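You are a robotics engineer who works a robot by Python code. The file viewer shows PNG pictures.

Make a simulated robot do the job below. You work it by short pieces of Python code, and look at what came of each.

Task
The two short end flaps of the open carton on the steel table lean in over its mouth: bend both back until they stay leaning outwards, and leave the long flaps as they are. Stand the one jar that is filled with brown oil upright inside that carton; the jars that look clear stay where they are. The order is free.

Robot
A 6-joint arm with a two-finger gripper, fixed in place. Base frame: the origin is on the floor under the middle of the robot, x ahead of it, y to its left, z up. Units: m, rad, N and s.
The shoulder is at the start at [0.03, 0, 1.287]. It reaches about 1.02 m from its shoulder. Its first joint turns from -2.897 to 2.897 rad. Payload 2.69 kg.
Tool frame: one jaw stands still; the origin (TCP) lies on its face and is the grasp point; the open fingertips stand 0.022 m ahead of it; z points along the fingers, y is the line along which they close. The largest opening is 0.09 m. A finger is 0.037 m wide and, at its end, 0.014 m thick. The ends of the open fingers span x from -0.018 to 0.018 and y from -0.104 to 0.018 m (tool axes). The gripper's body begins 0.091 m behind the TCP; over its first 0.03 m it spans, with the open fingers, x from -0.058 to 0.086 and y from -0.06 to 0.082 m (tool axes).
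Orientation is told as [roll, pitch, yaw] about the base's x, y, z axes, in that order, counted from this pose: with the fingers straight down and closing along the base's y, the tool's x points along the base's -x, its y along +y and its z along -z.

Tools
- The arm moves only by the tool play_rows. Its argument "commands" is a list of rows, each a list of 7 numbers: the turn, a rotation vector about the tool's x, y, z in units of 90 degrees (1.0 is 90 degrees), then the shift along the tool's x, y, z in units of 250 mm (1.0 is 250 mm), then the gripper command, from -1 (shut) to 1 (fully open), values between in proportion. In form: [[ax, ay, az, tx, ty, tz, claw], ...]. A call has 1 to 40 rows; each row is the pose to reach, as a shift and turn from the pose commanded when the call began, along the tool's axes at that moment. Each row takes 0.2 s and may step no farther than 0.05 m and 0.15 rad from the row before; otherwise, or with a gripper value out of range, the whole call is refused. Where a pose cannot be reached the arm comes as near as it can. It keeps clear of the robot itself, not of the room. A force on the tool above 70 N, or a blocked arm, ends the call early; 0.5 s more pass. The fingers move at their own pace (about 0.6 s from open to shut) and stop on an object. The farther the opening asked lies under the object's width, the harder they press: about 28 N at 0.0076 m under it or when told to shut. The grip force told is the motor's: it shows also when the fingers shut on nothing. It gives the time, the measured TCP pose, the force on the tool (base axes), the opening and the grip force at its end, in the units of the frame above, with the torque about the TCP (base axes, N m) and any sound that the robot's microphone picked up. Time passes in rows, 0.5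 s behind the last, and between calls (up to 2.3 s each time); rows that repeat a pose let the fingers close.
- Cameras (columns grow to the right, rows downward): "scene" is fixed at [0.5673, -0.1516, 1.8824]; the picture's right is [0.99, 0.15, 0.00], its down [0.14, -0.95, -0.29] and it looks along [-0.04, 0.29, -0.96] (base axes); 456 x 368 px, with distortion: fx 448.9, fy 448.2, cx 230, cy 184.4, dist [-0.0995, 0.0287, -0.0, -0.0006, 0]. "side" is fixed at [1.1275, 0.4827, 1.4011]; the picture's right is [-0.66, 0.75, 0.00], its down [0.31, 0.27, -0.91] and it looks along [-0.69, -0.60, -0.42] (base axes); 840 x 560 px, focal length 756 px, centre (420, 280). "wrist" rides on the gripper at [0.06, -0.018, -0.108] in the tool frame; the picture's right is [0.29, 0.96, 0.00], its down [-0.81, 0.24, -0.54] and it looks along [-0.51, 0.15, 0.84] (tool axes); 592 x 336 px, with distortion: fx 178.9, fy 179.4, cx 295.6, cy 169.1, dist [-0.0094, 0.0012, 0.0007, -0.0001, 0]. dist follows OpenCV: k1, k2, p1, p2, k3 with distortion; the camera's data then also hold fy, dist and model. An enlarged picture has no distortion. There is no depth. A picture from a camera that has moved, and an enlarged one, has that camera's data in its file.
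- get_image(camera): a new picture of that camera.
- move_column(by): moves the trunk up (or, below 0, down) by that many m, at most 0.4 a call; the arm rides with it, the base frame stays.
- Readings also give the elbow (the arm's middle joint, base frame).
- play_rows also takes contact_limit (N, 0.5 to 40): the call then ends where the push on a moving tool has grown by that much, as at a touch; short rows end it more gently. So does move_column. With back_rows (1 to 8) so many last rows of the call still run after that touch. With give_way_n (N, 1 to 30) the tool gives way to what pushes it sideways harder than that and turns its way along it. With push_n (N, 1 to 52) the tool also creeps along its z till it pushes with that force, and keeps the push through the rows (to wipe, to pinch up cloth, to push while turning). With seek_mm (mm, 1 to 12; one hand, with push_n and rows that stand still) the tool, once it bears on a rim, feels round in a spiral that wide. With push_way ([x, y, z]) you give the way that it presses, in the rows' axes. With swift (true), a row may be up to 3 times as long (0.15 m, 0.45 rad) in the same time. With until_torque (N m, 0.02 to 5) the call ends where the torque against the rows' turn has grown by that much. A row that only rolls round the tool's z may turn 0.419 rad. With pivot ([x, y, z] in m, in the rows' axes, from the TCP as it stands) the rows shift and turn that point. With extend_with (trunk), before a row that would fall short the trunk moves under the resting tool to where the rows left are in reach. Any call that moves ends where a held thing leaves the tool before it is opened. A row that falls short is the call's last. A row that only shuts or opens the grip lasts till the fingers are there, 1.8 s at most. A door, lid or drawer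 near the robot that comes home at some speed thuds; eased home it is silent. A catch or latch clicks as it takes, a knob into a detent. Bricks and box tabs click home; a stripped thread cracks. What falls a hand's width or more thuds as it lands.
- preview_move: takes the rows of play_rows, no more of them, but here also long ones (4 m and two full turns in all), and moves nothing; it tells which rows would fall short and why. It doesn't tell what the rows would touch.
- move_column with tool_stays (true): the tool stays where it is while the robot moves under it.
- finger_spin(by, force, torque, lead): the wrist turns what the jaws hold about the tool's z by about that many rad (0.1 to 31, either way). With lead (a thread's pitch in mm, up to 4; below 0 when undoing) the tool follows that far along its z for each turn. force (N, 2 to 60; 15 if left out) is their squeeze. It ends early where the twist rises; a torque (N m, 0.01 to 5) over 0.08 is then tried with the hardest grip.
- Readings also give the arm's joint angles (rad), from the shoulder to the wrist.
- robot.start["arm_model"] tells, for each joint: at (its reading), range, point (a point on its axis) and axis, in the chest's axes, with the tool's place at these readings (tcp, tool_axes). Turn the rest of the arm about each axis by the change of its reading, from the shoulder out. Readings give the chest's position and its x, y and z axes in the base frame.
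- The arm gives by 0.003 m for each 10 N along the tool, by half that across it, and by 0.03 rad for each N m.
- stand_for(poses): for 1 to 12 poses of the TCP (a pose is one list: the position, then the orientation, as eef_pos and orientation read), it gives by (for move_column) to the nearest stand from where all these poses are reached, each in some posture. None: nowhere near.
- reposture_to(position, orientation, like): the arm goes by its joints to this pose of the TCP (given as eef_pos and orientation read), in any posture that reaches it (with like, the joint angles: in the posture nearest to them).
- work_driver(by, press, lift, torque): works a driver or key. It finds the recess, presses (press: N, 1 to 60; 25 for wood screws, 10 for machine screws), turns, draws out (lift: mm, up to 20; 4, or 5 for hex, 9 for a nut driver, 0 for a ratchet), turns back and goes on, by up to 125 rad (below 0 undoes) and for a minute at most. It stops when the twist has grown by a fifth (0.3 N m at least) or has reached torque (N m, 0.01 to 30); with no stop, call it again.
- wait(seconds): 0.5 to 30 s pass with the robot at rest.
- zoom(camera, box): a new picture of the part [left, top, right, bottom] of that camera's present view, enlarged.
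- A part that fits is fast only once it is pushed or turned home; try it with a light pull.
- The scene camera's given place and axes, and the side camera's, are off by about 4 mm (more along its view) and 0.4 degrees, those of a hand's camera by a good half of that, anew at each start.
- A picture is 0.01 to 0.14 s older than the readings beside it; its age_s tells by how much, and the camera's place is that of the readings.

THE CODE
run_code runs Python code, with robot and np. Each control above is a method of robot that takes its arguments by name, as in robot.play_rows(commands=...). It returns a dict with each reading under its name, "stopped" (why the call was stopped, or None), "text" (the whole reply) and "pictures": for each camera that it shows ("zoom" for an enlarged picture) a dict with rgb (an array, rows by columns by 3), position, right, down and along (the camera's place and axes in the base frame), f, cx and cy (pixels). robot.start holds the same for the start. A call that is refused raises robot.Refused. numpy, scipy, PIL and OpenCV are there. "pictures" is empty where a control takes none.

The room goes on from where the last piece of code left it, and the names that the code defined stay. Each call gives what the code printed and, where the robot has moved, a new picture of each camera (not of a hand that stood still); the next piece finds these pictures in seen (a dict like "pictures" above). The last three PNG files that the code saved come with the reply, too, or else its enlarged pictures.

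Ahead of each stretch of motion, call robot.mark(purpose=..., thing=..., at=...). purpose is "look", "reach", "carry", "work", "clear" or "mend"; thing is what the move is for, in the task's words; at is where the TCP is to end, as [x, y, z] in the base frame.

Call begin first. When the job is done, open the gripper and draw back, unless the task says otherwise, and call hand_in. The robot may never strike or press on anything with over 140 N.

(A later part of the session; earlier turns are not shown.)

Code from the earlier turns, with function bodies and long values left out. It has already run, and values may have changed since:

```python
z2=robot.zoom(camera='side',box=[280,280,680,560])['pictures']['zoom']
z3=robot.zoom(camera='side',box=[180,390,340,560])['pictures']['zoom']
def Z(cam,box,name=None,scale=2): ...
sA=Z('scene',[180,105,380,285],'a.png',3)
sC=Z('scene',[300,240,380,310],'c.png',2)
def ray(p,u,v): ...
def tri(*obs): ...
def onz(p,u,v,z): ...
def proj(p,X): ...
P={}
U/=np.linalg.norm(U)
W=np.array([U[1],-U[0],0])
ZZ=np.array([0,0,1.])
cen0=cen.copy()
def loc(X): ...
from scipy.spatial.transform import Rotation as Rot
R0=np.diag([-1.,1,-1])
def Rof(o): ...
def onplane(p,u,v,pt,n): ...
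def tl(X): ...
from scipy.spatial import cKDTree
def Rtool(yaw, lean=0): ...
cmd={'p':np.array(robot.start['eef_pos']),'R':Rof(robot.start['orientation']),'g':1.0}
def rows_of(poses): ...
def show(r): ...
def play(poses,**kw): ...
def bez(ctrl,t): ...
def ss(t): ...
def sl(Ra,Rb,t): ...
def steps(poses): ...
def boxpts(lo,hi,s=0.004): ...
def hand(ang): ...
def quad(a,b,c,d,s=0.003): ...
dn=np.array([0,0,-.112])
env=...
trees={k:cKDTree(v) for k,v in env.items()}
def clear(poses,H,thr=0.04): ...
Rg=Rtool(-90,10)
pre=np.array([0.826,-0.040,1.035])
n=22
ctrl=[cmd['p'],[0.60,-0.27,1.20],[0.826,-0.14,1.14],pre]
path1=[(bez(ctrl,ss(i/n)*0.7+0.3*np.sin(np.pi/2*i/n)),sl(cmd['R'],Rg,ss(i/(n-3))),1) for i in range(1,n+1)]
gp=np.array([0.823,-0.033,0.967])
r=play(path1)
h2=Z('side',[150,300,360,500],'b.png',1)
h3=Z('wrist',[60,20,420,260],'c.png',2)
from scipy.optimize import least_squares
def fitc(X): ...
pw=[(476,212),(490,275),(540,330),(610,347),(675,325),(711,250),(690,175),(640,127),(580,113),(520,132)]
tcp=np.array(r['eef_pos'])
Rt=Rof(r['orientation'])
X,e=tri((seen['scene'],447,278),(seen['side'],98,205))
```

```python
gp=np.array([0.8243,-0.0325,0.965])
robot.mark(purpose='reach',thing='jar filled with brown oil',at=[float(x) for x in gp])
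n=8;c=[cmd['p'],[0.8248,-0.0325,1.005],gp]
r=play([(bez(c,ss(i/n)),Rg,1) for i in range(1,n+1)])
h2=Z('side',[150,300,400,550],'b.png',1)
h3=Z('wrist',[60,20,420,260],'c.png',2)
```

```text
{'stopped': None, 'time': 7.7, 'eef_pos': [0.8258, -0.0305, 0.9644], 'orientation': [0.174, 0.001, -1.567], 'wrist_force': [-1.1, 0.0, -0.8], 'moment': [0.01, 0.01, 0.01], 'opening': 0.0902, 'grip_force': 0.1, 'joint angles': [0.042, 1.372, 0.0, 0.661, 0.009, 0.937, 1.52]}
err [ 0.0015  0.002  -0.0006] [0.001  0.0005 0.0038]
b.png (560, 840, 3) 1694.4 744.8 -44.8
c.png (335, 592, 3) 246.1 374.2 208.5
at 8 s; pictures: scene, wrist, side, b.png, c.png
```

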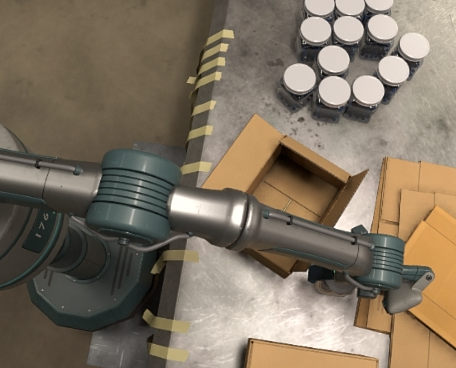

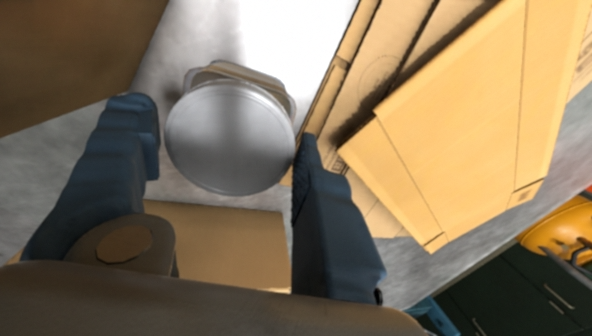

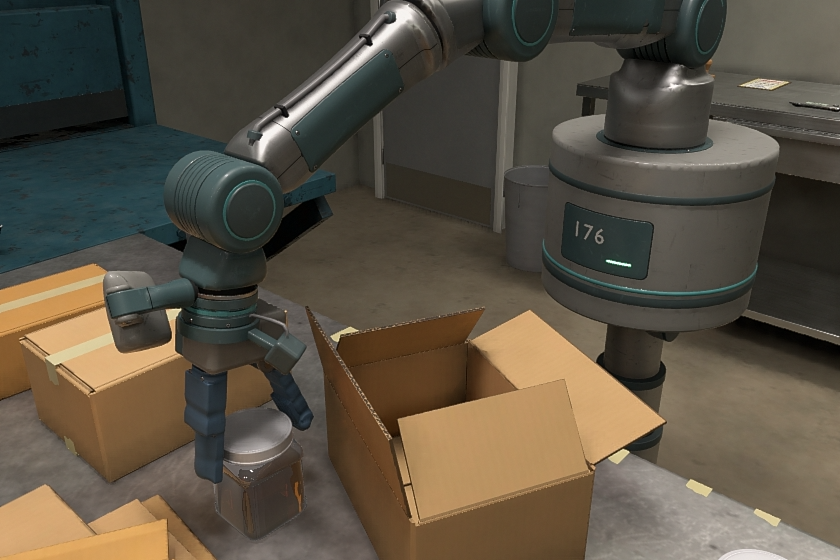

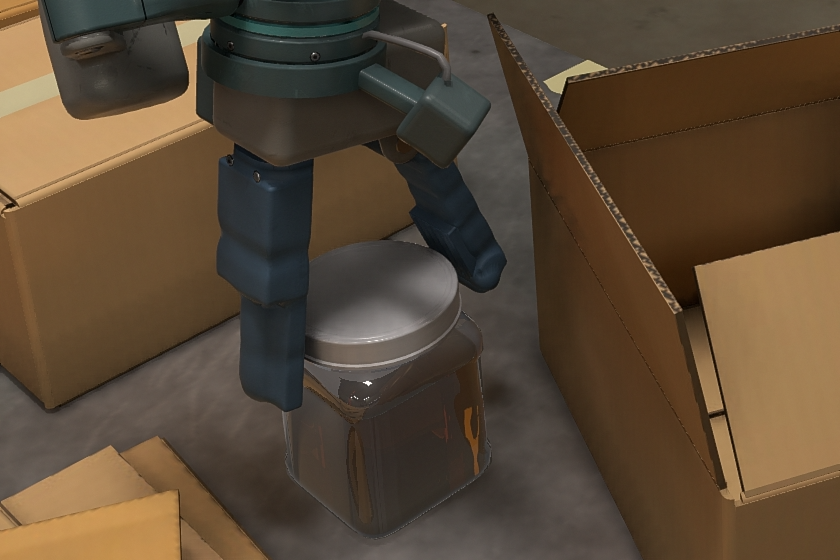

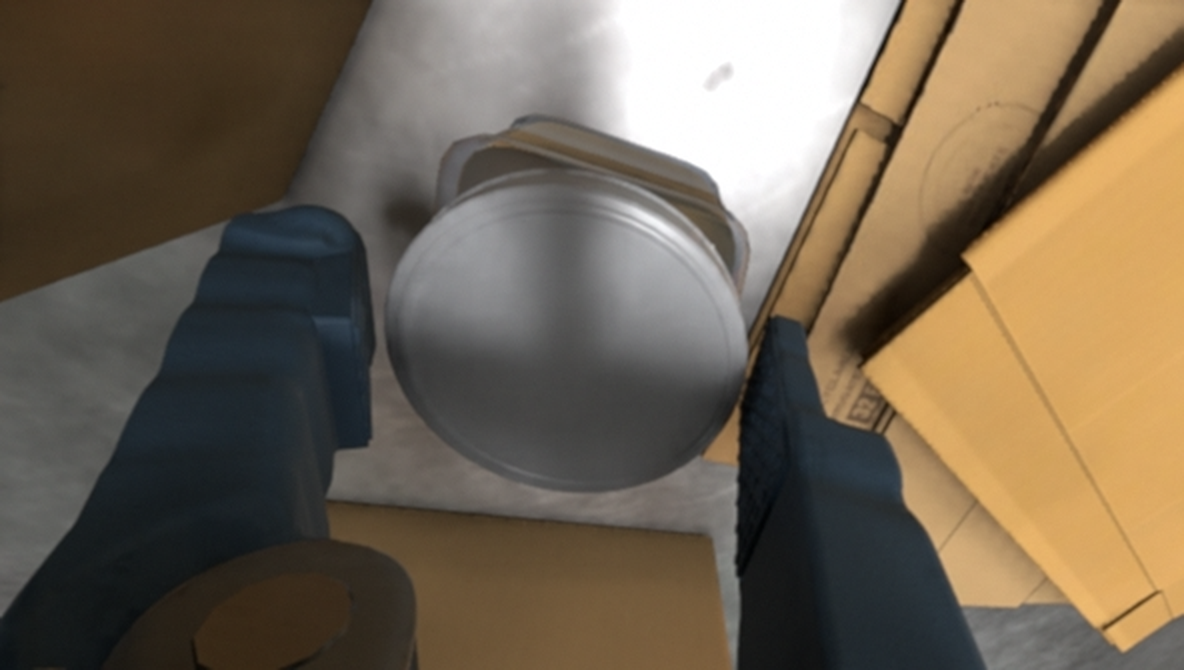

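```python
pw=[(386,325),(405,400),(480,465),(580,491),(680,465),(738,395),(740,315),(690,240),(600,190),(500,190),(420,245)]
for z in [.962,.966,.970]: print(z,fitc([onz(h3,*uv,z) for uv in pw]))
gp2=gp+np.array([-0.0035,0,0])
robot.mark(purpose='reach',thing='jar filled with brown oil',at=[float(x) for x in gp2])
r=play([((gp+gp2)/2,Rg,0.88),(gp2,Rg,0.76),(gp2,Rg,0.6),(gp2,Rg,0.3)])
h2=Z('side',[150,300,400,550],'b.png',1)
h4=Z('wrist',[60,20,420,260],'c.png',2)
```

```text
0.962 (array([ 0.7852, -0.0336,  0.0396]), np.float64(0.0010775555785555238))
0.966 (array([ 0.7853, -0.0313,  0.0382]), np.float64(0.001037310739077639))
0.97 (array([ 0.7855, -0.029 ,  0.0367]), np.float64(0.0009970658998001009))
{'stopped': None, 'time': 9.0, 'eef_pos': [0.8217, -0.0314, 0.9649], 'orientation': [0.169, -0.001, -1.568], 'wrist_force': [0.9, 0.6, 0.7], 'moment': [0.01, 0.11, 0.01], 'opening': 0.0794, 'grip_force': 25.2, 'joint angles': [0.042, 1.356, 0.0, 0.693, 0.009, 0.925, 1.52]}
err [ 0.0009  0.0011 -0.0001] [-0.001   0.0055  0.0028]
b.png (560, 840, 3) 1694.4 744.8 -44.8
c.png (335, 592, 3) 246.1 374.2 208.5
at 9 s; pictures: scene, wrist, side, b.png, c.png
```

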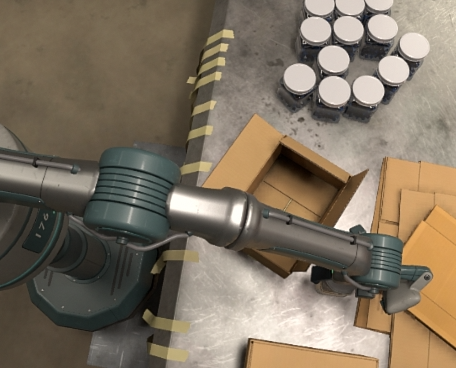

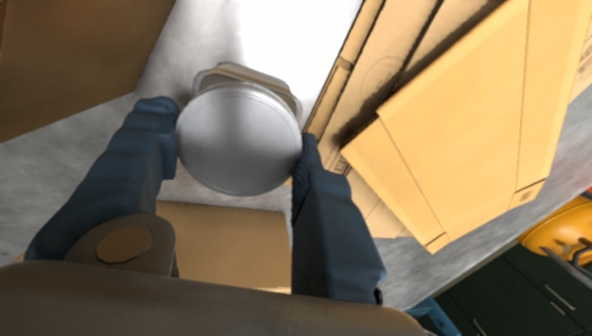

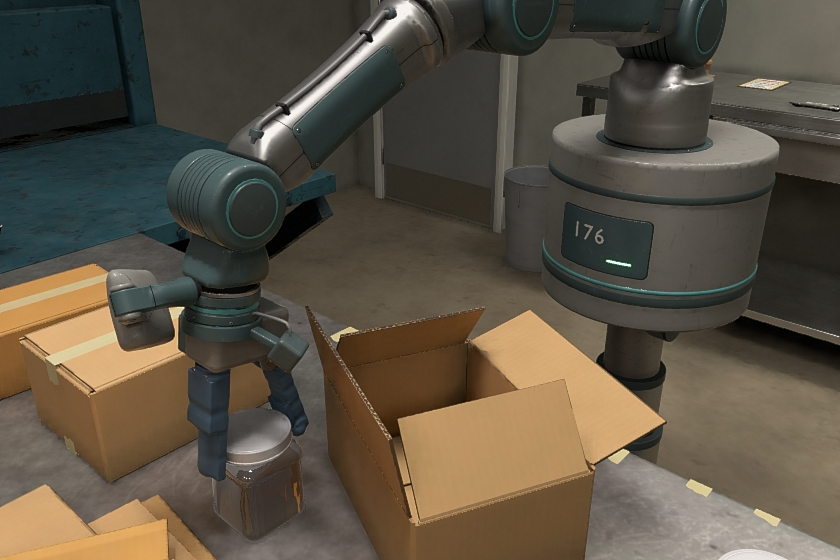

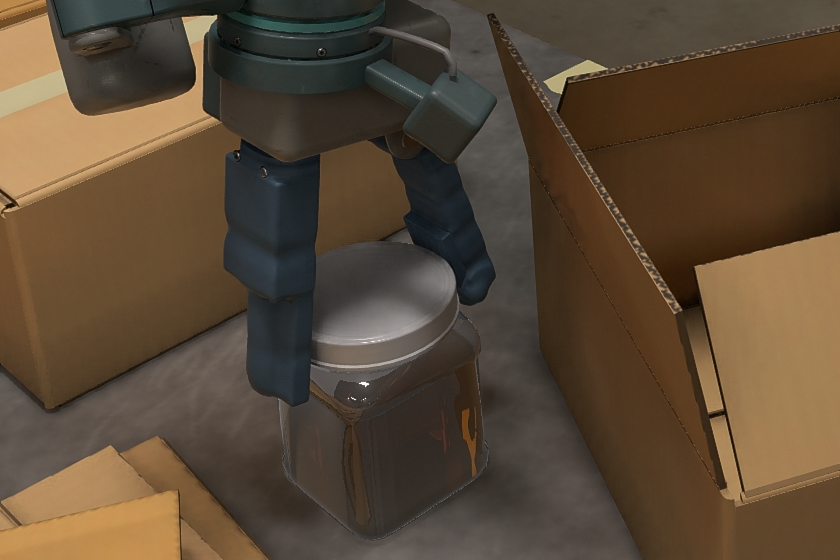

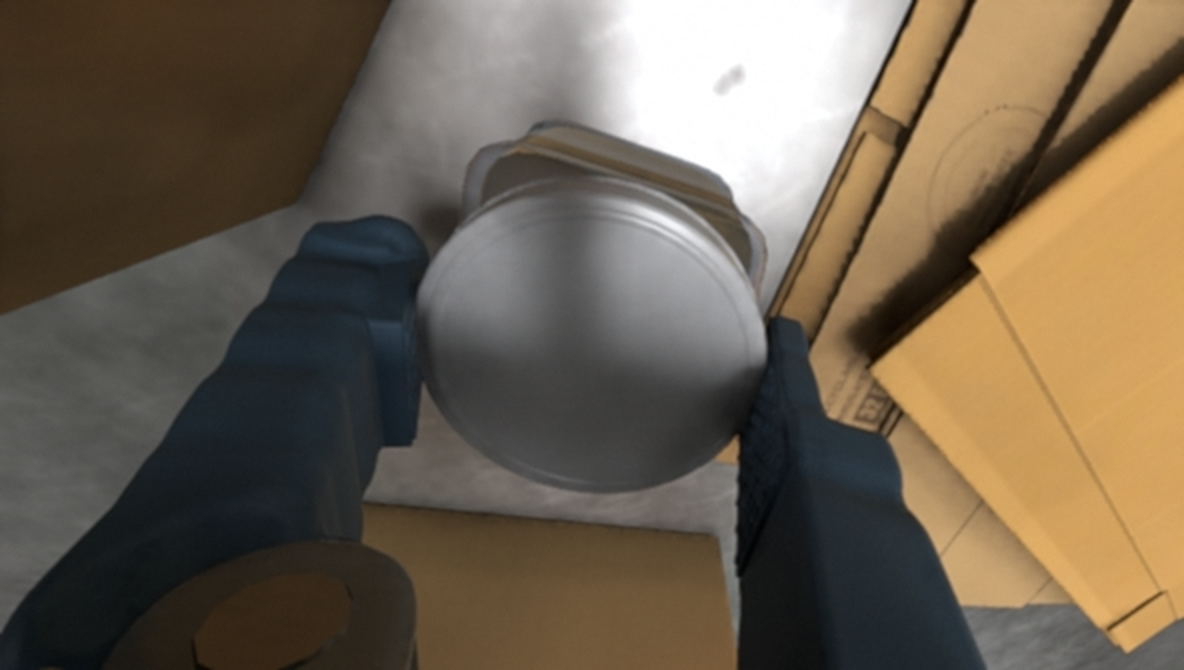

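```python
yawP=np.degrees(np.arctan2(U[1],U[0]))-90
Rp=Rtool(yawP,10)
jtarget=cen0+np.array([0.001,0.001,0])-0.004*W
place=jtarget+0.038*U+np.array([0,0,0.971])
robot.mark(purpose='carry',thing='jar filled with brown oil',at=[float(x) for x in place])
r=play([(gp2+np.array([0,0,z]),Rg,-1) for z in (0.004,0.013,0.024,0.03)])
h2=Z('side',[150,300,400,550],'b.png',1)
h5=Z('wrist',[60,20,420,260],'c.png',2)
```

```text
{'stopped': None, 'time': 10.3, 'eef_pos': [0.8216, -0.0319, 0.9928], 'orientation': [0.177, 0.0, -1.569], 'wrist_force': [-0.9, -0.2, -3.0], 'moment': [0.02, -0.1, 0.01], 'opening': 0.0794, 'grip_force': 25.3, 'joint angles': [0.042, 1.3, 0.0, 0.735, 0.009, 0.934, 1.522]}
err [ 0.0008  0.0006 -0.0022] [ 0.     -0.0025  0.0018]
b.png (560, 840, 3) 1694.4 744.8 -44.8
c.png (335, 592, 3) 246.1 374.2 208.5
at 10 s; pictures: scene, wrist, side, b.png, c.png
```

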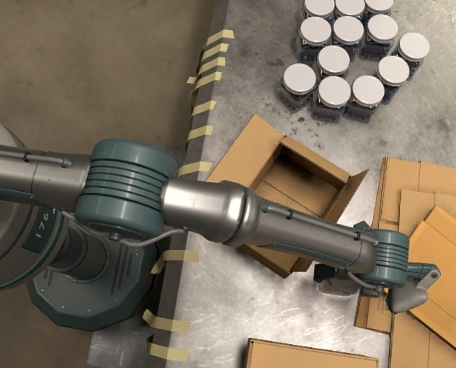

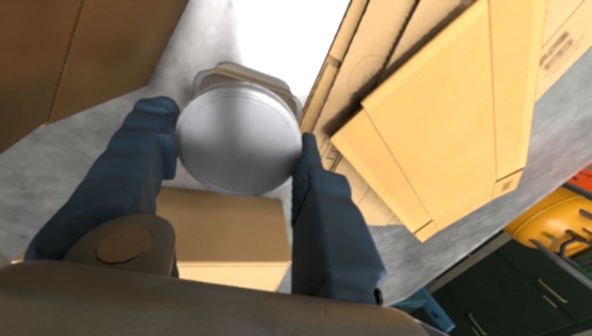

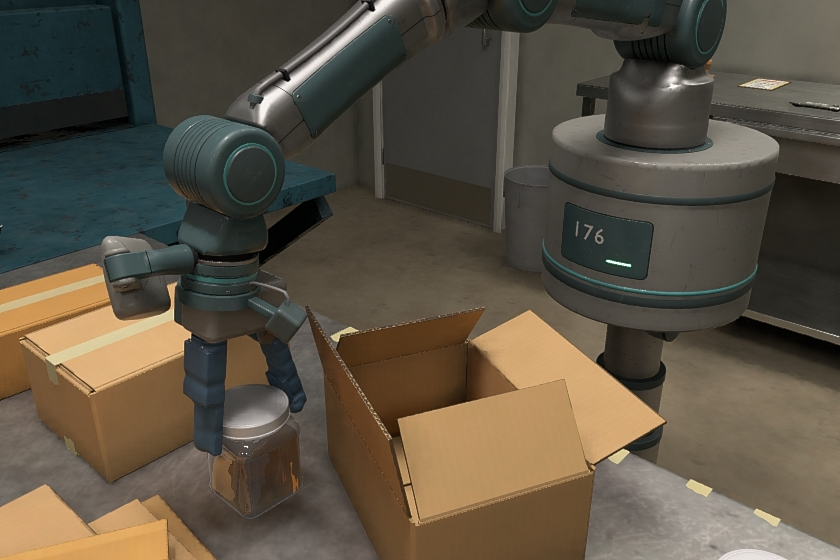

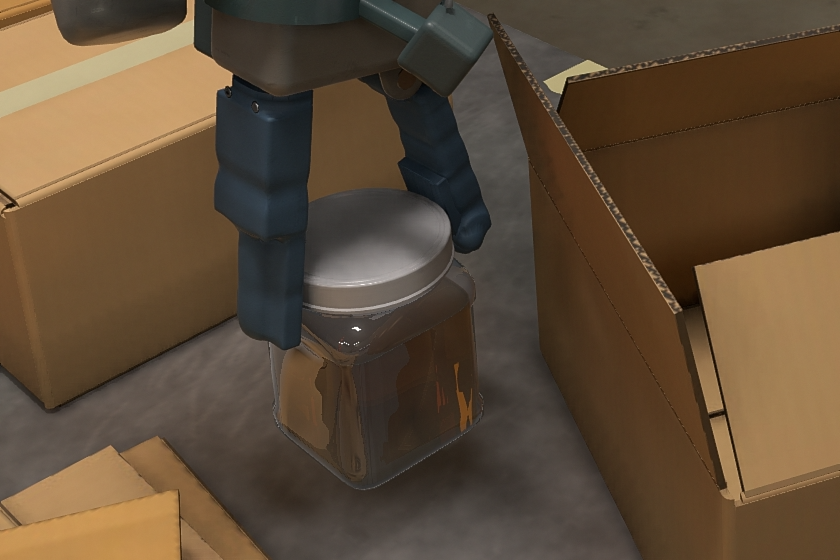

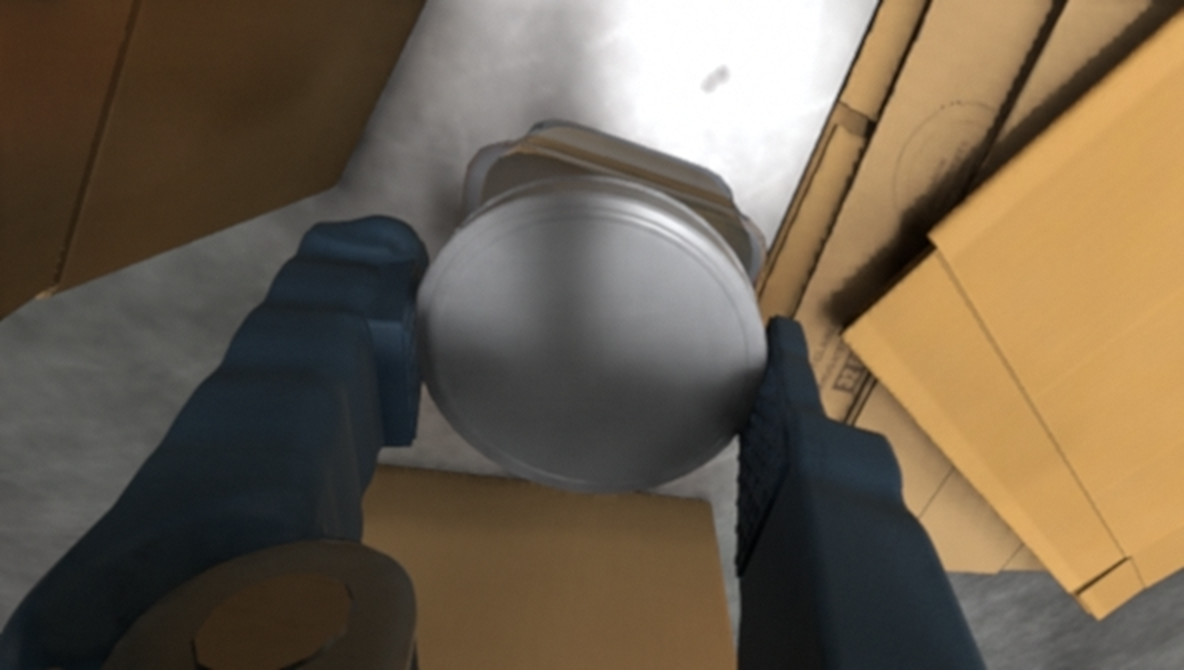

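```python
jar_w=boxpts([-.038-.038,-.038,-.098],[0,.038,.006])
H=hand(24);H['jar']=jar_w@Rg
H['body']=np.r_[boxpts([-.03,-.06,-.13],[.03,.035,-.089],.006),boxpts([-.058,-.03,-.13],[-.03,.03,-.089],.006),boxpts([.045,-.045,-.14],[.086,.005,-.091],.006),boxpts([-.07,.03,-.19],[0,.1,-.105],.006)]
j0=cmd['p']-np.array([.038,0,0]);j1=jtarget+np.array([0,0,1.10])
ctrl=[j0,j0+[0,0,.15],[j0[0],j0[1],1.25],[j1[0],j1[1],1.25],[j1[0],j1[1],1.19],j1]
def arclen(ctrl,fr):
    T=np.linspace(0,1,400);X=np.array([bez(ctrl,t) for t in T]);s=np.r_[0,np.cumsum(np.linalg.norm(np.diff(X,axis=0),axis=1))]
    return [bez(ctrl,np.interp(f*s[-1],s,T)) for f in fr]
n=21;fr=[ss(i/n) for i in range(1,n+1)]
path2=[]
for f,j in zip(fr,arclen(ctrl,fr)):
    y=-90+(yawP+90)*ss((f-.1)/.8)
    path2.append((j+.038*np.array([np.cos(np.radians(y+90)),np.sin(np.radians(y+90)),0]),Rtool(y,10),-1))
print(steps(path2));clear(path2,H)
print(np.array([p[0] for p in path2]))
print('down');clear([(path2[-1][0]+(place-path2[-1][0])*t,Rp,1) for t in np.linspace(0,1,20)],H)
print(robot.preview_move(commands=rows_of(path2+[(place,Rp,-1)]))['text'])
```

```text
(np.float64(0.035805400185675275), 0.14931865173282902)
('mov', 'E') (0.0102, 5, array([ 0.018 , -0.1004, -0.0014]))
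('mov', 'walls') (0.0292, 0, array([ 0.018 , -0.1004, -0.0014]))
('body', 'E') (0.0249, 0, array([ 0.086, -0.045, -0.091]))
('jar', 'E') (0.0014, 8, array([ 0.034 , -0.0879,  0.084 ]))
('mov', 'S') (0.034, 4, array([ 0.018 , -0.1004, -0.0014]))
('jar', 'walls') (0.0377, 5, array([ 0.038 , -0.0919,  0.0833]))
('jar', 'S') (0.0325, 8, array([ 0.038 , -0.0919,  0.0833]))
('jar', 'N') (0.0363, 20, array([-0.038 , -0.0094,  0.0532]))
('fix', 'N') (0.0394, 20, array([-0.018,  0.015,  0.022]))
[[ 0.8208 -0.0325  0.9979]
 [ 0.8208 -0.0325  1.0061]
 [ 0.8208 -0.0325  1.0191]
 [ 0.8206 -0.0323  1.0363]
 [ 0.82   -0.0313  1.0571]
 [ 0.8186 -0.0285  1.081 ]
 [ 0.8155 -0.023   1.1072]
 [ 0.8096 -0.0138  1.1346]
 [ 0.7994 -0.0001  1.1615]
 [ 0.7838  0.0186  1.1855]
 [ 0.7632  0.0415  1.2033]
 [ 0.7393  0.0665  1.2125]
 [ 0.715   0.091   1.2121]
 [ 0.6935  0.112   1.2018]
 [ 0.6781  0.1268  1.1833]
 [ 0.6699  0.1346  1.1617]
 [ 0.6668  0.1377  1.1412]
 [ 0.6659  0.1386  1.1241]
 [ 0.6657  0.1388  1.1111]
 [ 0.6656  0.1388  1.1029]
 [ 0.6656  0.1388  1.1   ]]
down
('fix', 'N') (0.0178, 5, array([-0.018,  0.015,  0.022]))
('jar', 'N') (0.0363, 9, array([-0.038 ,  0.001 , -0.0059]))
('jar', 'S') (0.0383, 9, array([-0.038 , -0.0738, -0.0191]))
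('mov', 'S') (0.0155, 6, array([-0.014 , -0.1004, -0.0014]))
('body', 'N') (0.0256, 19, array([-0.03 ,  0.035, -0.089]))
('body', 'E') (0.0387, 19, array([-0.07 ,  0.03 , -0.105]))
('body', 'S') (0.0396, 19, array([-0.03  , -0.06  , -0.0958]))
every row is in reach
at 10 s; pictures: scene, wrist, side
```

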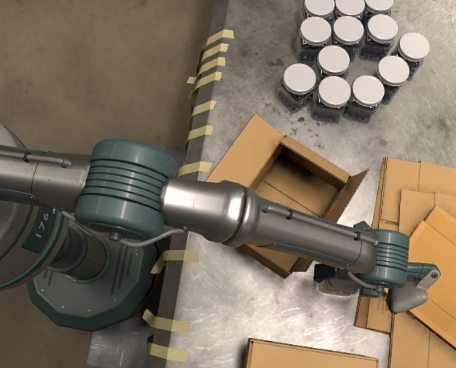

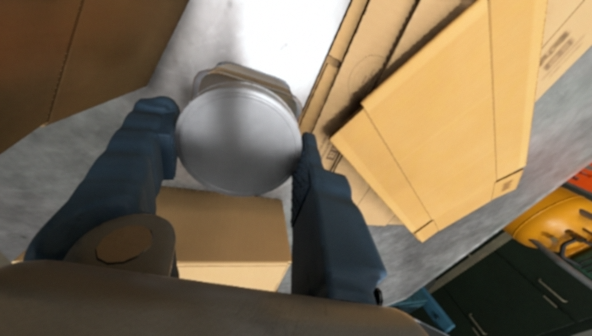

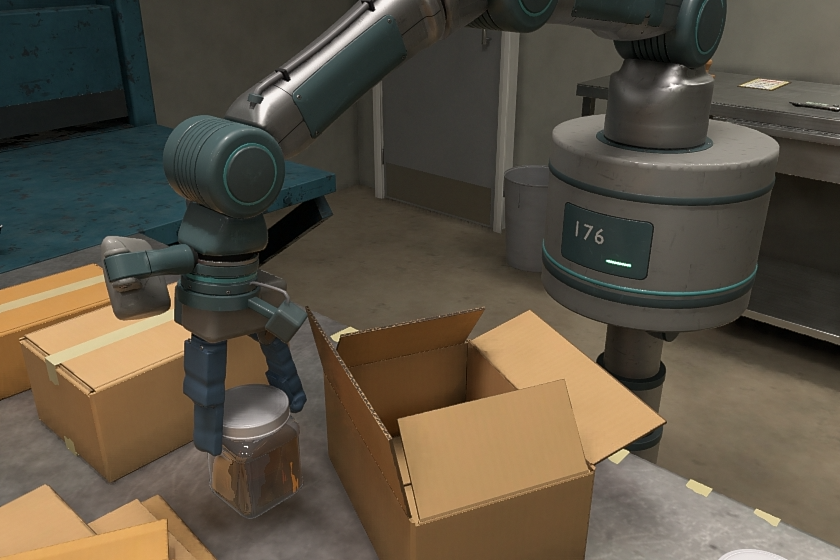

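```python
for uv in [(577,473),(926,692),(747,585)]: print(loc(onz(sA,*uv,0.874)))
ctrl=[j0,j0+[0.006,-0.004,.12],[j0[0]+.004,j0[1]-.004,1.21],[j0[0],j0[1],1.235],[j1[0]+.02,j1[1]-.02,1.235],[j1[0],j1[1],1.21],[j1[0],j1[1],1.17],j1]
n=23;fr=[ss(i/n) for i in range(1,n+1)]
path2=[]
for f,j in zip(fr,arclen(ctrl,fr)):
    y=-90+(yawP+90)*ss((f-.1)/.8)
    path2.append((j+.038*np.array([np.cos(np.radians(y+90)),np.sin(np.radians(y+90)),0]),Rtool(y,10),-1))
def dense(ps,k=3):
    return [(a[0]+(b[0]-a[0])*t,sl(a[1],b[1],t),a[2]) for a,b in zip(ps[:-1],ps[1:]) for t in np.arange(k)/k]+[ps[-1]]
print(steps(path2));clear(dense(path2),H)
print(np.array([p[0] for p in path2]))
```

```text
[ 0.04   -0.0779  0.874 ]
[0.0417 0.0778 0.874 ]
[ 0.039 -0.     0.874]
(np.float64(0.034072057670998634), 0.1364118434513433)
('mov', 'E') (0.0155, 16, array([ 0.018 , -0.1004, -0.0014]))
('mov', 'walls') (0.0293, 0, array([ 0.018 , -0.1004, -0.0014]))
('body', 'E') (0.0247, 0, array([ 0.086, -0.045, -0.091]))
('jar', 'E') (0.011, 26, array([ 0.038 , -0.0919,  0.0833]))
('mov', 'S') (0.0376, 13, array([ 0.018 , -0.1004, -0.0014]))
('jar', 'N') (0.0363, 66, array([-0.038 , -0.0094,  0.0532]))
('jar', 'S') (0.0378, 52, array([-0.038 , -0.0919,  0.0833]))
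('fix', 'N') (0.0394, 66, array([-0.018,  0.015,  0.022]))
[[ 0.8209 -0.0326  0.9975]
 [ 0.8213 -0.0328  1.0046]
 [ 0.8218 -0.0332  1.016 ]
 [ 0.8223 -0.0336  1.0312]
 [ 0.8229 -0.0339  1.0497]
 [ 0.8232 -0.0333  1.0711]
 [ 0.8229 -0.0312  1.095 ]
 [ 0.8212 -0.0271  1.1208]
 [ 0.8168 -0.0197  1.1477]
 [ 0.8075 -0.0074  1.1739]
 [ 0.7917  0.0111  1.1953]
 [ 0.7706  0.0342  1.2086]
 [ 0.7474  0.0585  1.2141]
 [ 0.7242  0.0819  1.2132]
 [ 0.7026  0.1032  1.2066]
 [ 0.6847  0.1206  1.1937]
 [ 0.6729  0.1318  1.175 ]
 [ 0.6677  0.1368  1.1546]
 [ 0.6661  0.1384  1.1362]
 [ 0.6657  0.1387  1.1211]
 [ 0.6657  0.1388  1.1097]
 [ 0.6656  0.1388  1.1025]
 [ 0.6656  0.1388  1.1   ]]
at 10 s; pictures: none, as the robot has not moved
```

```python
jtarget=cen0+0.0005*U-0.003*W
place=jtarget+0.038*U+np.array([0,0,0.969])
j1=jtarget+np.array([0,0,1.085])
ctrl=[j0,j0+[0.008,-0.005,.12],[j0[0]+.008,j0[1]-.006,1.22],[j0[0]+.008,j0[1]-.006,1.245],[j1[0]+.025,j1[1]-.025,1.23],[j1[0],j1[1],1.21],[j1[0],j1[1],1.17],j1]
path2=[]
for f,j in zip(fr,arclen(ctrl,fr)):
    y=-90+(yawP+90)*ss((f-.1)/.8)
    path2.append((j+.038*np.array([np.cos(np.radians(y+90)),np.sin(np.radians(y+90)),0]),Rtool(y,10),-1))
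print(steps(path2));clear(dense(path2),H)
mind=min(trees['E'].query(H['jar']@R.T+p)[0].min() for p,R,g in dense(path2))
assert mind>0.015,mind
robot.mark(purpose='carry',thing='jar filled with brown oil',at=[float(x) for x in place])
r=play(path2)
h2=Z('side',[290,200,630,540],'b.png',1)
h5=Z('wrist',[60,20,420,260],'c.png',2)
```

```text
(np.float64(0.03546800367862901), 0.1364118434513433)
('mov', 'E') (0.0177, 16, array([ 0.018 , -0.1004, -0.0014]))
('mov', 'walls') (0.0294, 0, array([ 0.018 , -0.1004, -0.0014]))
('body', 'E') (0.0248, 0, array([ 0.086, -0.045, -0.091]))
('jar', 'E') (0.017, 25, array([ 0.038 , -0.0919,  0.0833]))
('mov', 'S') (0.0271, 66, array([-0.01  , -0.1004, -0.0014]))
('jar', 'S') (0.0363, 50, array([-0.038 , -0.0919,  0.0833]))
('jar', 'N') (0.0371, 63, array([-0.038 , -0.0073,  0.0414]))
('fix', 'N') (0.0274, 66, array([-0.018,  0.015,  0.022]))
{'stopped': None, 'time': 15.2, 'eef_pos': [0.6668, 0.139, 1.0828], 'orientation': [0.174, 0.007, -0.452], 'wrist_force': [0.2, 0.5, -2.7], 'moment': [0.07, -0.01, 0.0], 'opening': 0.0794, 'grip_force': 25.0, 'joint angles': [-0.161, 0.824, 0.0, 1.466, 0.211, 0.768, 0.468]}
err [ 0.001   0.0012 -0.0022] [0.0026 0.0065 0.0001]
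b.png (560, 840, 3) 1245.9 354.1 131.8
c.png (335, 592, 3) 246.1 374.2 208.5
at 15 s; pictures: scene, wrist, side, b.png, c.png
```

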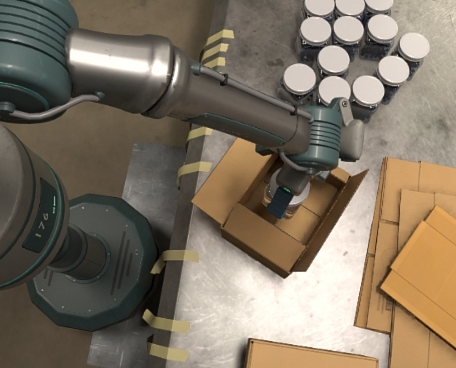

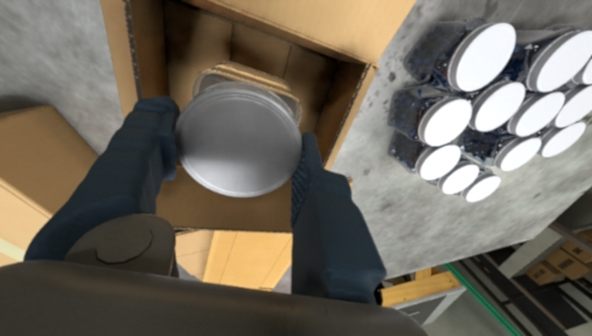

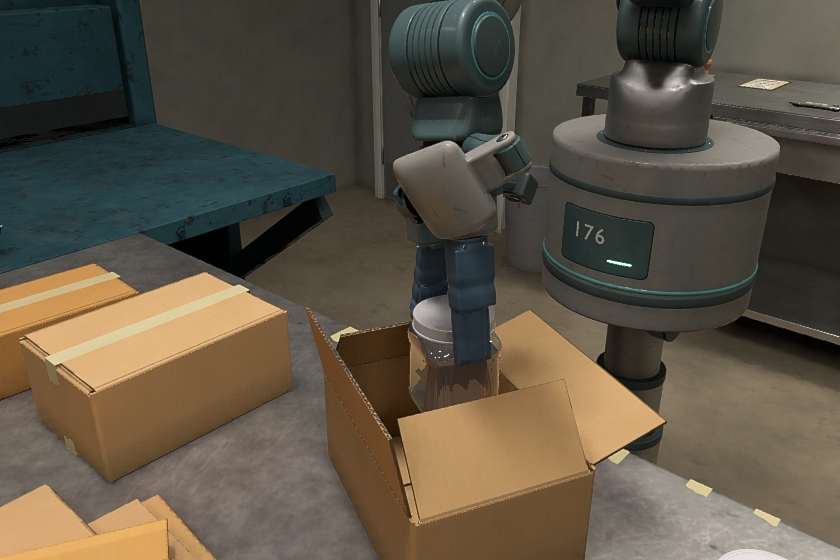

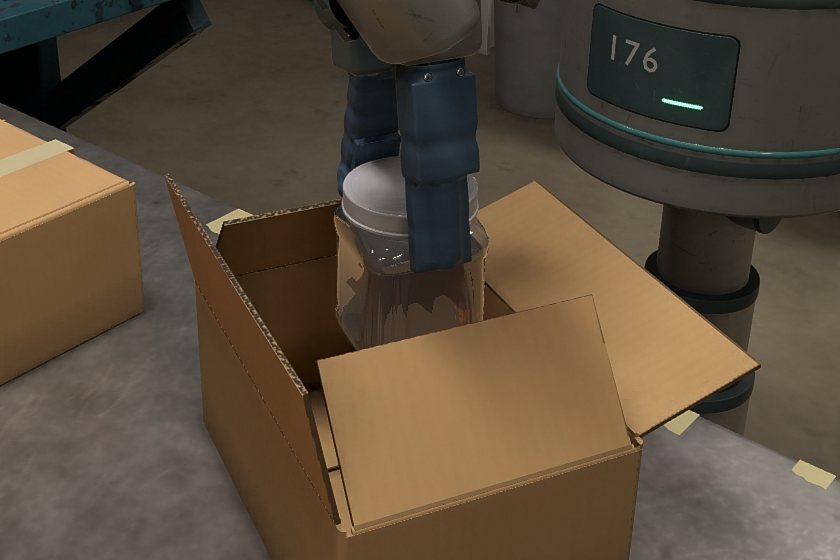

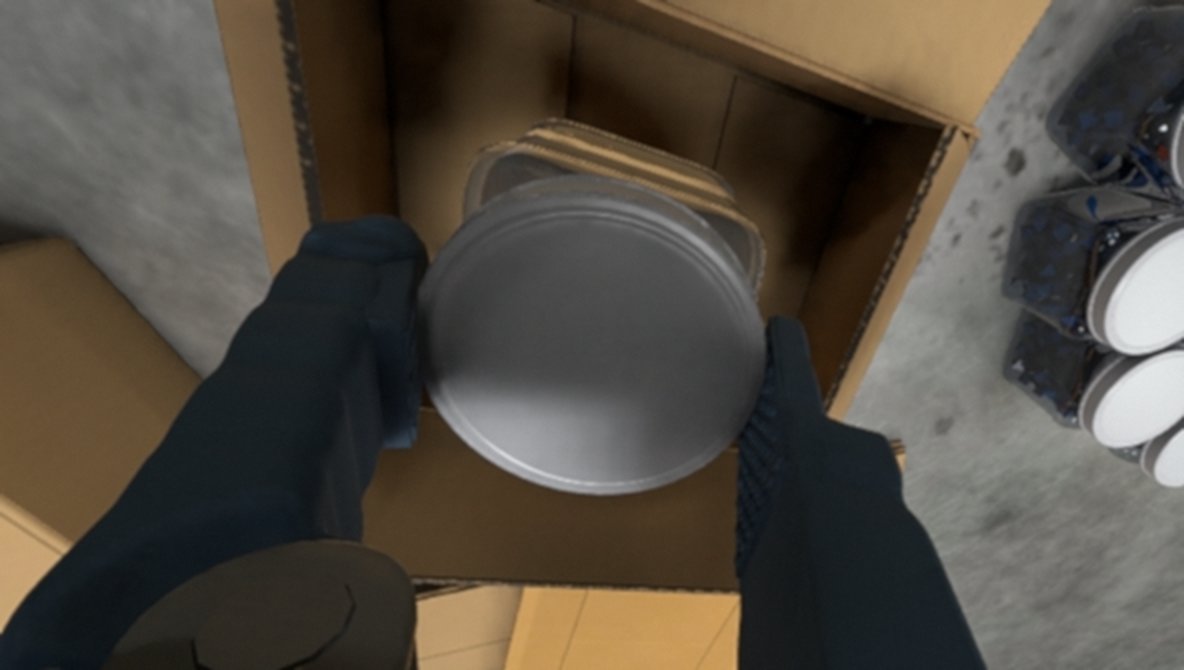

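```python
robot.mark(purpose='carry',thing='jar filled with brown oil',at=[float(x) for x in place])
a=cmd['p'].copy();b=np.array([place[0],place[1],0.985])
r=play([(a+(b-a)*ss(i/7),Rp,-1) for i in range(1,8)])
if not r['stopped'] and r['wrist_force'][2]<0:
    r=play([(b-np.array([0,0,0.0025*i]),Rp,-1) for i in range(1,10)],contact_limit=4)
h2=Z('side',[290,200,630,540],'b.png',1)
h5=Z('wrist',[60,20,420,260],'c.png',2)
```

```text
{'stopped': None, 'time': 17.0, 'eef_pos': [0.6678, 0.1389, 0.9843], 'orientation': [0.173, 0.005, -0.454], 'wrist_force': [0.2, 0.1, -1.9], 'moment': [0.06, -0.05, -0.01], 'opening': 0.0794, 'grip_force': 25.6, 'joint angles': [-0.161, 0.986, 0.0, 1.456, 0.253, 0.621, 0.414]}
err [ 0.002   0.0011 -0.0007] [ 0.0008  0.0052 -0.0019]
{'stopped': "stopped in row 9: the force on the tool changed by as much as was asked; the commanded pose now lies on the row's line, as far along as the tool got", 'time': 19.3, 'eef_pos': [0.6687, 0.1386, 0.9681], 'orientation': [0.173, 0.004, -0.452], 'wrist_force': [0.1, -0.2, -2.0], 'moment': [0.06, -0.09, 0.05], 'opening': 0.0794, 'grip_force': 25.3, 'joint angles': [-0.161, 1.018, 0.0, 1.443, 0.255, 0.602, 0.408]}
time: 19.3
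eef_pos: [0.6687, 0.1386, 0.9681]
orientation: [0.173, 0.004, -0.452]
wrist_force: [0.1, -0.2, -2.0]
moment: [0.06, -0.09, 0.05]
opening: 0.0794
grip_force: 25.3
joint angles: [-0.161, 1.018, 0.0, 1.443, 0.255, 0.602, 0.408]
elbow: [0.3895, 0.0591, 1.4687]
joints allow a turn about the tool's z of: [2.618, -3.316]
trunk travel left (down, up): [-0.355, 0.185]
chest position: [-0.0046, 0.0003, 1.287]
chest axes: [[1.0, 0.0, 0.0031], [0.0, 1.0, -0.0005], [-0.0031, 0.0005, 1.0]]
stopped in row 9: the force on the tool changed by as much as was asked; the commanded pose now lies on the row's line, as far along as the tool got
err [0.0029 0.0008 0.0056] [0.0004 0.0043 0.0001]
b.png (560, 840, 3) 1245.9 354.1 131.8
c.png (335, 592, 3) 246.1 374.2 208.5
at 19 s; pictures: scene, wrist, side, b.png, c.png
```

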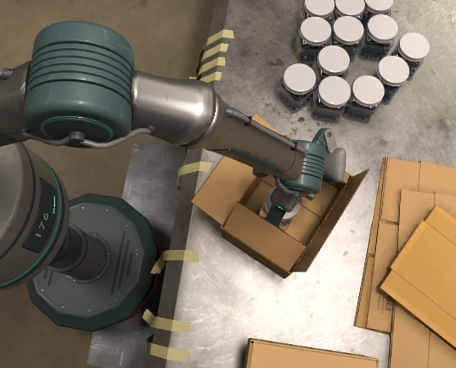

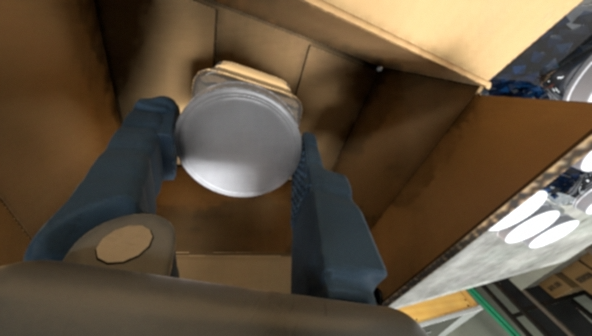

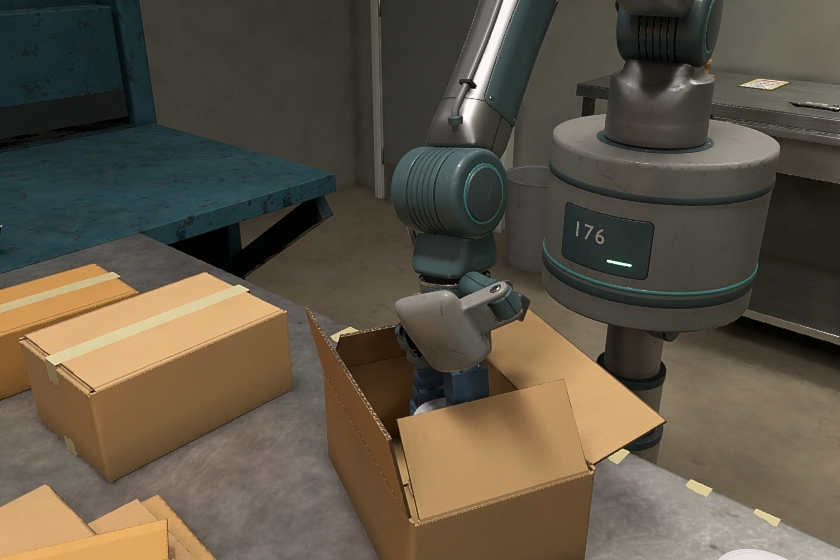

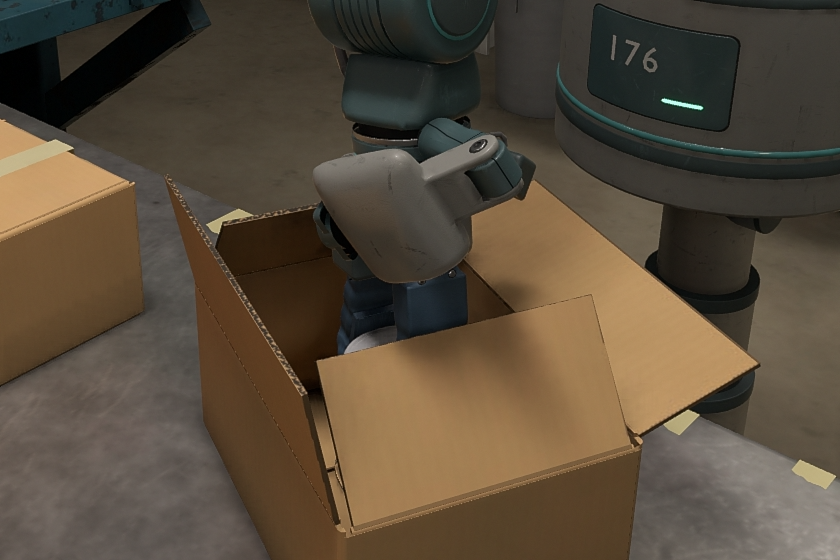

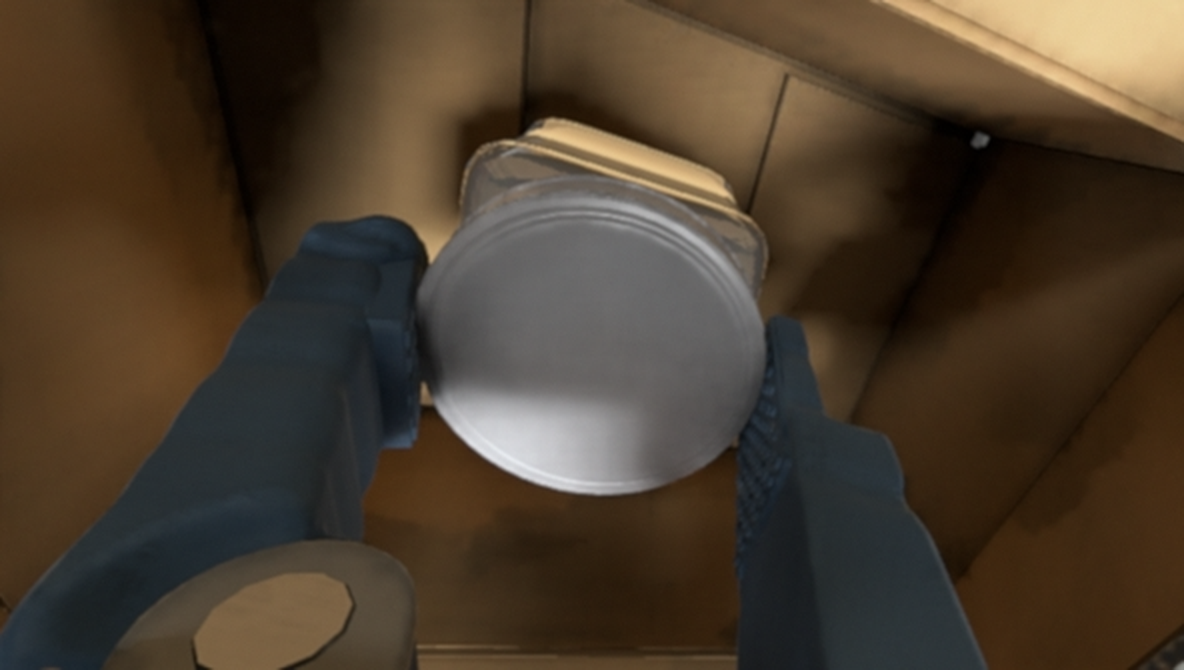

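```python
cmd['p']=np.array([place[0],place[1],0.9683]);cmd['R']=Rp
Tt=np.array([0,0.006,0.015])
def wp(u,w,z): return cen0+u*U+w*W+z*ZZ
def arcT(th,sg,r=0.065,du=0):
    t=np.radians(th);u=0.122+r*np.sin(t)-0.009*np.cos(t);z=0.980+r*np.cos(t)+0.009*np.sin(t)
    return wp(sg*u+du,-0.001,z)
jp=boxpts([-.037,-.04,.871],[.039,.036,.975]);trees['jar']=cKDTree(np.array([wp(*q) for q in jp]))
p0=cmd['p'].copy()
rel=[(p0-[0,0,0.0007],Rp,0.6),(p0-[0,0,0.0007],Rp,0.86),(p0-[0,0,0.0007]+0.001*U,Rp,1),(p0+0.003*U,Rp,1)]
s=rel[-1][0];e=arcT(-30,1)-Rp@Tt
c=[s,s+[0,0,.045],s+[0,0,.062]+0.006*U,e]
rise=[(x,Rp,1) for x in arclen(c,[.06,.2,.38,.55,.7,.82,.92,1])]
arc1=[(arcT(th,1)-Rp@Tt,Rp,1) for th in np.arange(-23,27,7)]
print(steps(rel+rise+arc1));clear(rise+arc1,{**hand(31),'body':H['body']})
print(np.array([loc(p[0]) for p in rel+rise+arc1]))
print([round(trees['jar'].query(hand(31)['mov']@R.T+p)[0].min(),4) for p,R,g in rise])
robot.mark(purpose='clear',thing='jar filled with brown oil',at=[float(x) for x in rise[4][0]])
r=play(rel+rise[:5])
```

```text
(np.float64(0.015958344479825987), 0.0)
('fix', 'N') (0.0006, 8, array([0.014, 0.005, 0.022]))
('fix', 'jar') (0.0027, 0, array([-0.018 ,  0.    , -0.0029]))
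('mov', 'S') (0.0257, 3, array([-0.018 , -0.0932, -0.0368]))
('mov', 'jar') (0.0083, 0, array([ 0.014 , -0.085 , -0.0175]))
('body', 'E') (0.0395, 0, array([-0.07 ,  0.03 , -0.105]))
('body', 'N') (0.0263, 0, array([-0.03 ,  0.035, -0.089]))
('mov', 'N') (0.0312, 15, array([-0.018 , -0.085 , -0.0175]))
[[ 0.0385 -0.003   0.9676]
 [ 0.0385 -0.003   0.9676]
 [ 0.0395 -0.003   0.9676]
 [ 0.0415 -0.003   0.9683]
 [ 0.0415 -0.003   0.9736]
 [ 0.0419 -0.003   0.986 ]
 [ 0.0435 -0.0029  1.0019]
 [ 0.0471 -0.0028  1.0165]
 [ 0.0532 -0.0024  1.0283]
 [ 0.0603 -0.002   1.0362]
 [ 0.0672 -0.0015  1.0417]
 [ 0.0732 -0.001   1.0455]
 [ 0.0798 -0.001   1.05  ]
 [ 0.0869 -0.001   1.0537]
 [ 0.0944 -0.001   1.0565]
 [ 0.1022 -0.001   1.0584]
 [ 0.1102 -0.001   1.0593]
 [ 0.1182 -0.001   1.0592]
 [ 0.1261 -0.001   1.0581]
 [ 0.1339 -0.001   1.0561]]
[np.float64(0.0083), np.float64(0.0123), np.float64(0.0171), np.float64(0.0268), np.float64(0.0369), np.float64(0.0446), np.float64(0.0502), np.float64(0.054)]
{'stopped': None, 'time': 21.8, 'eef_pos': [0.6743, 0.1521, 1.0291], 'orientation': [0.172, -0.002, -0.452], 'wrist_force': [-0.2, -0.4, 0.1], 'moment': [0.01, 0.01, 0.03], 'opening': 0.0896, 'grip_force': 0.0, 'joint angles': [-0.182, 0.927, 0.0, 1.433, 0.218, 0.691, 0.471]}
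err [0.0016 0.0013 0.0008] [-0.0032 -0.0007  0.0001]
at 22 s; pictures: scene, wrist, side
```

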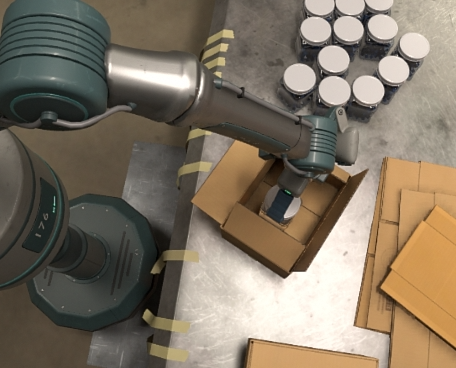

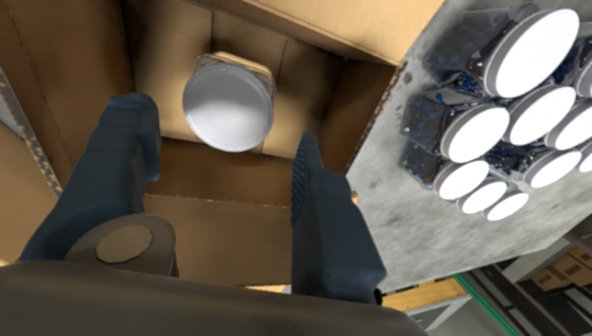

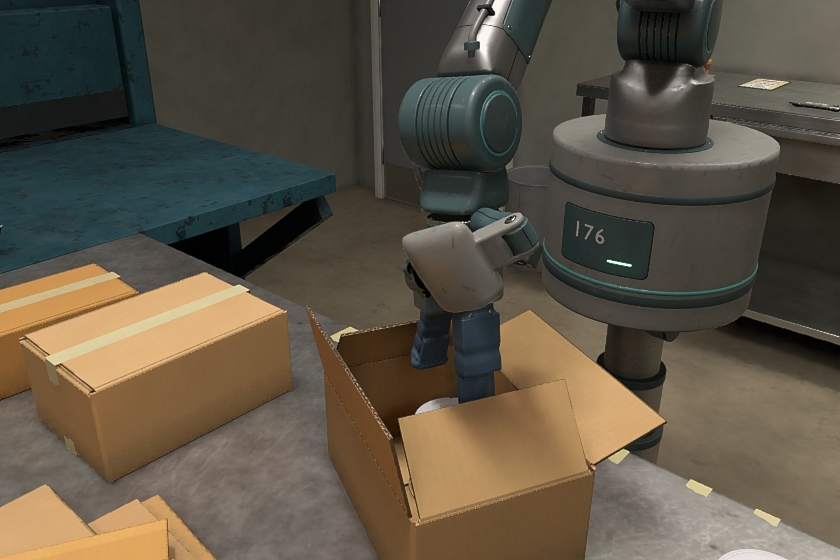

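```python
robot.mark(purpose='work',thing='short end flap of the carton (left end)',at=[float(x) for x in arcT(100,1)-Rp@Tt])
r=play(rise[5:]+arc1)
h2=Z('side',[280,280,680,560],'b.png',1)
h1=Z('scene',[180,105,380,285],'a.png',3)
```

```text
{'stopped': None, 'time': 24.4, 'eef_pos': [0.7101, 0.2243, 1.056], 'orientation': [0.17, -0.002, -0.452], 'wrist_force': [0.1, -0.4, 0.4], 'moment': [0.01, 0.03, 0.0], 'opening': 0.0896, 'grip_force': 0.1, 'joint angles': [-0.274, 1.002, 0.0, 1.185, 0.171, 0.848, 0.62]}
err [ 0.0009  0.0015 -0.0001] [-0.005   0.0002  0.0001]
b.png (560, 840, 3) 1512.9 300.0 0.0
a.png (373, 456, 3) 913.1 123.9 164.1
at 24 s; pictures: scene, wrist, side, b.png, a.png
```

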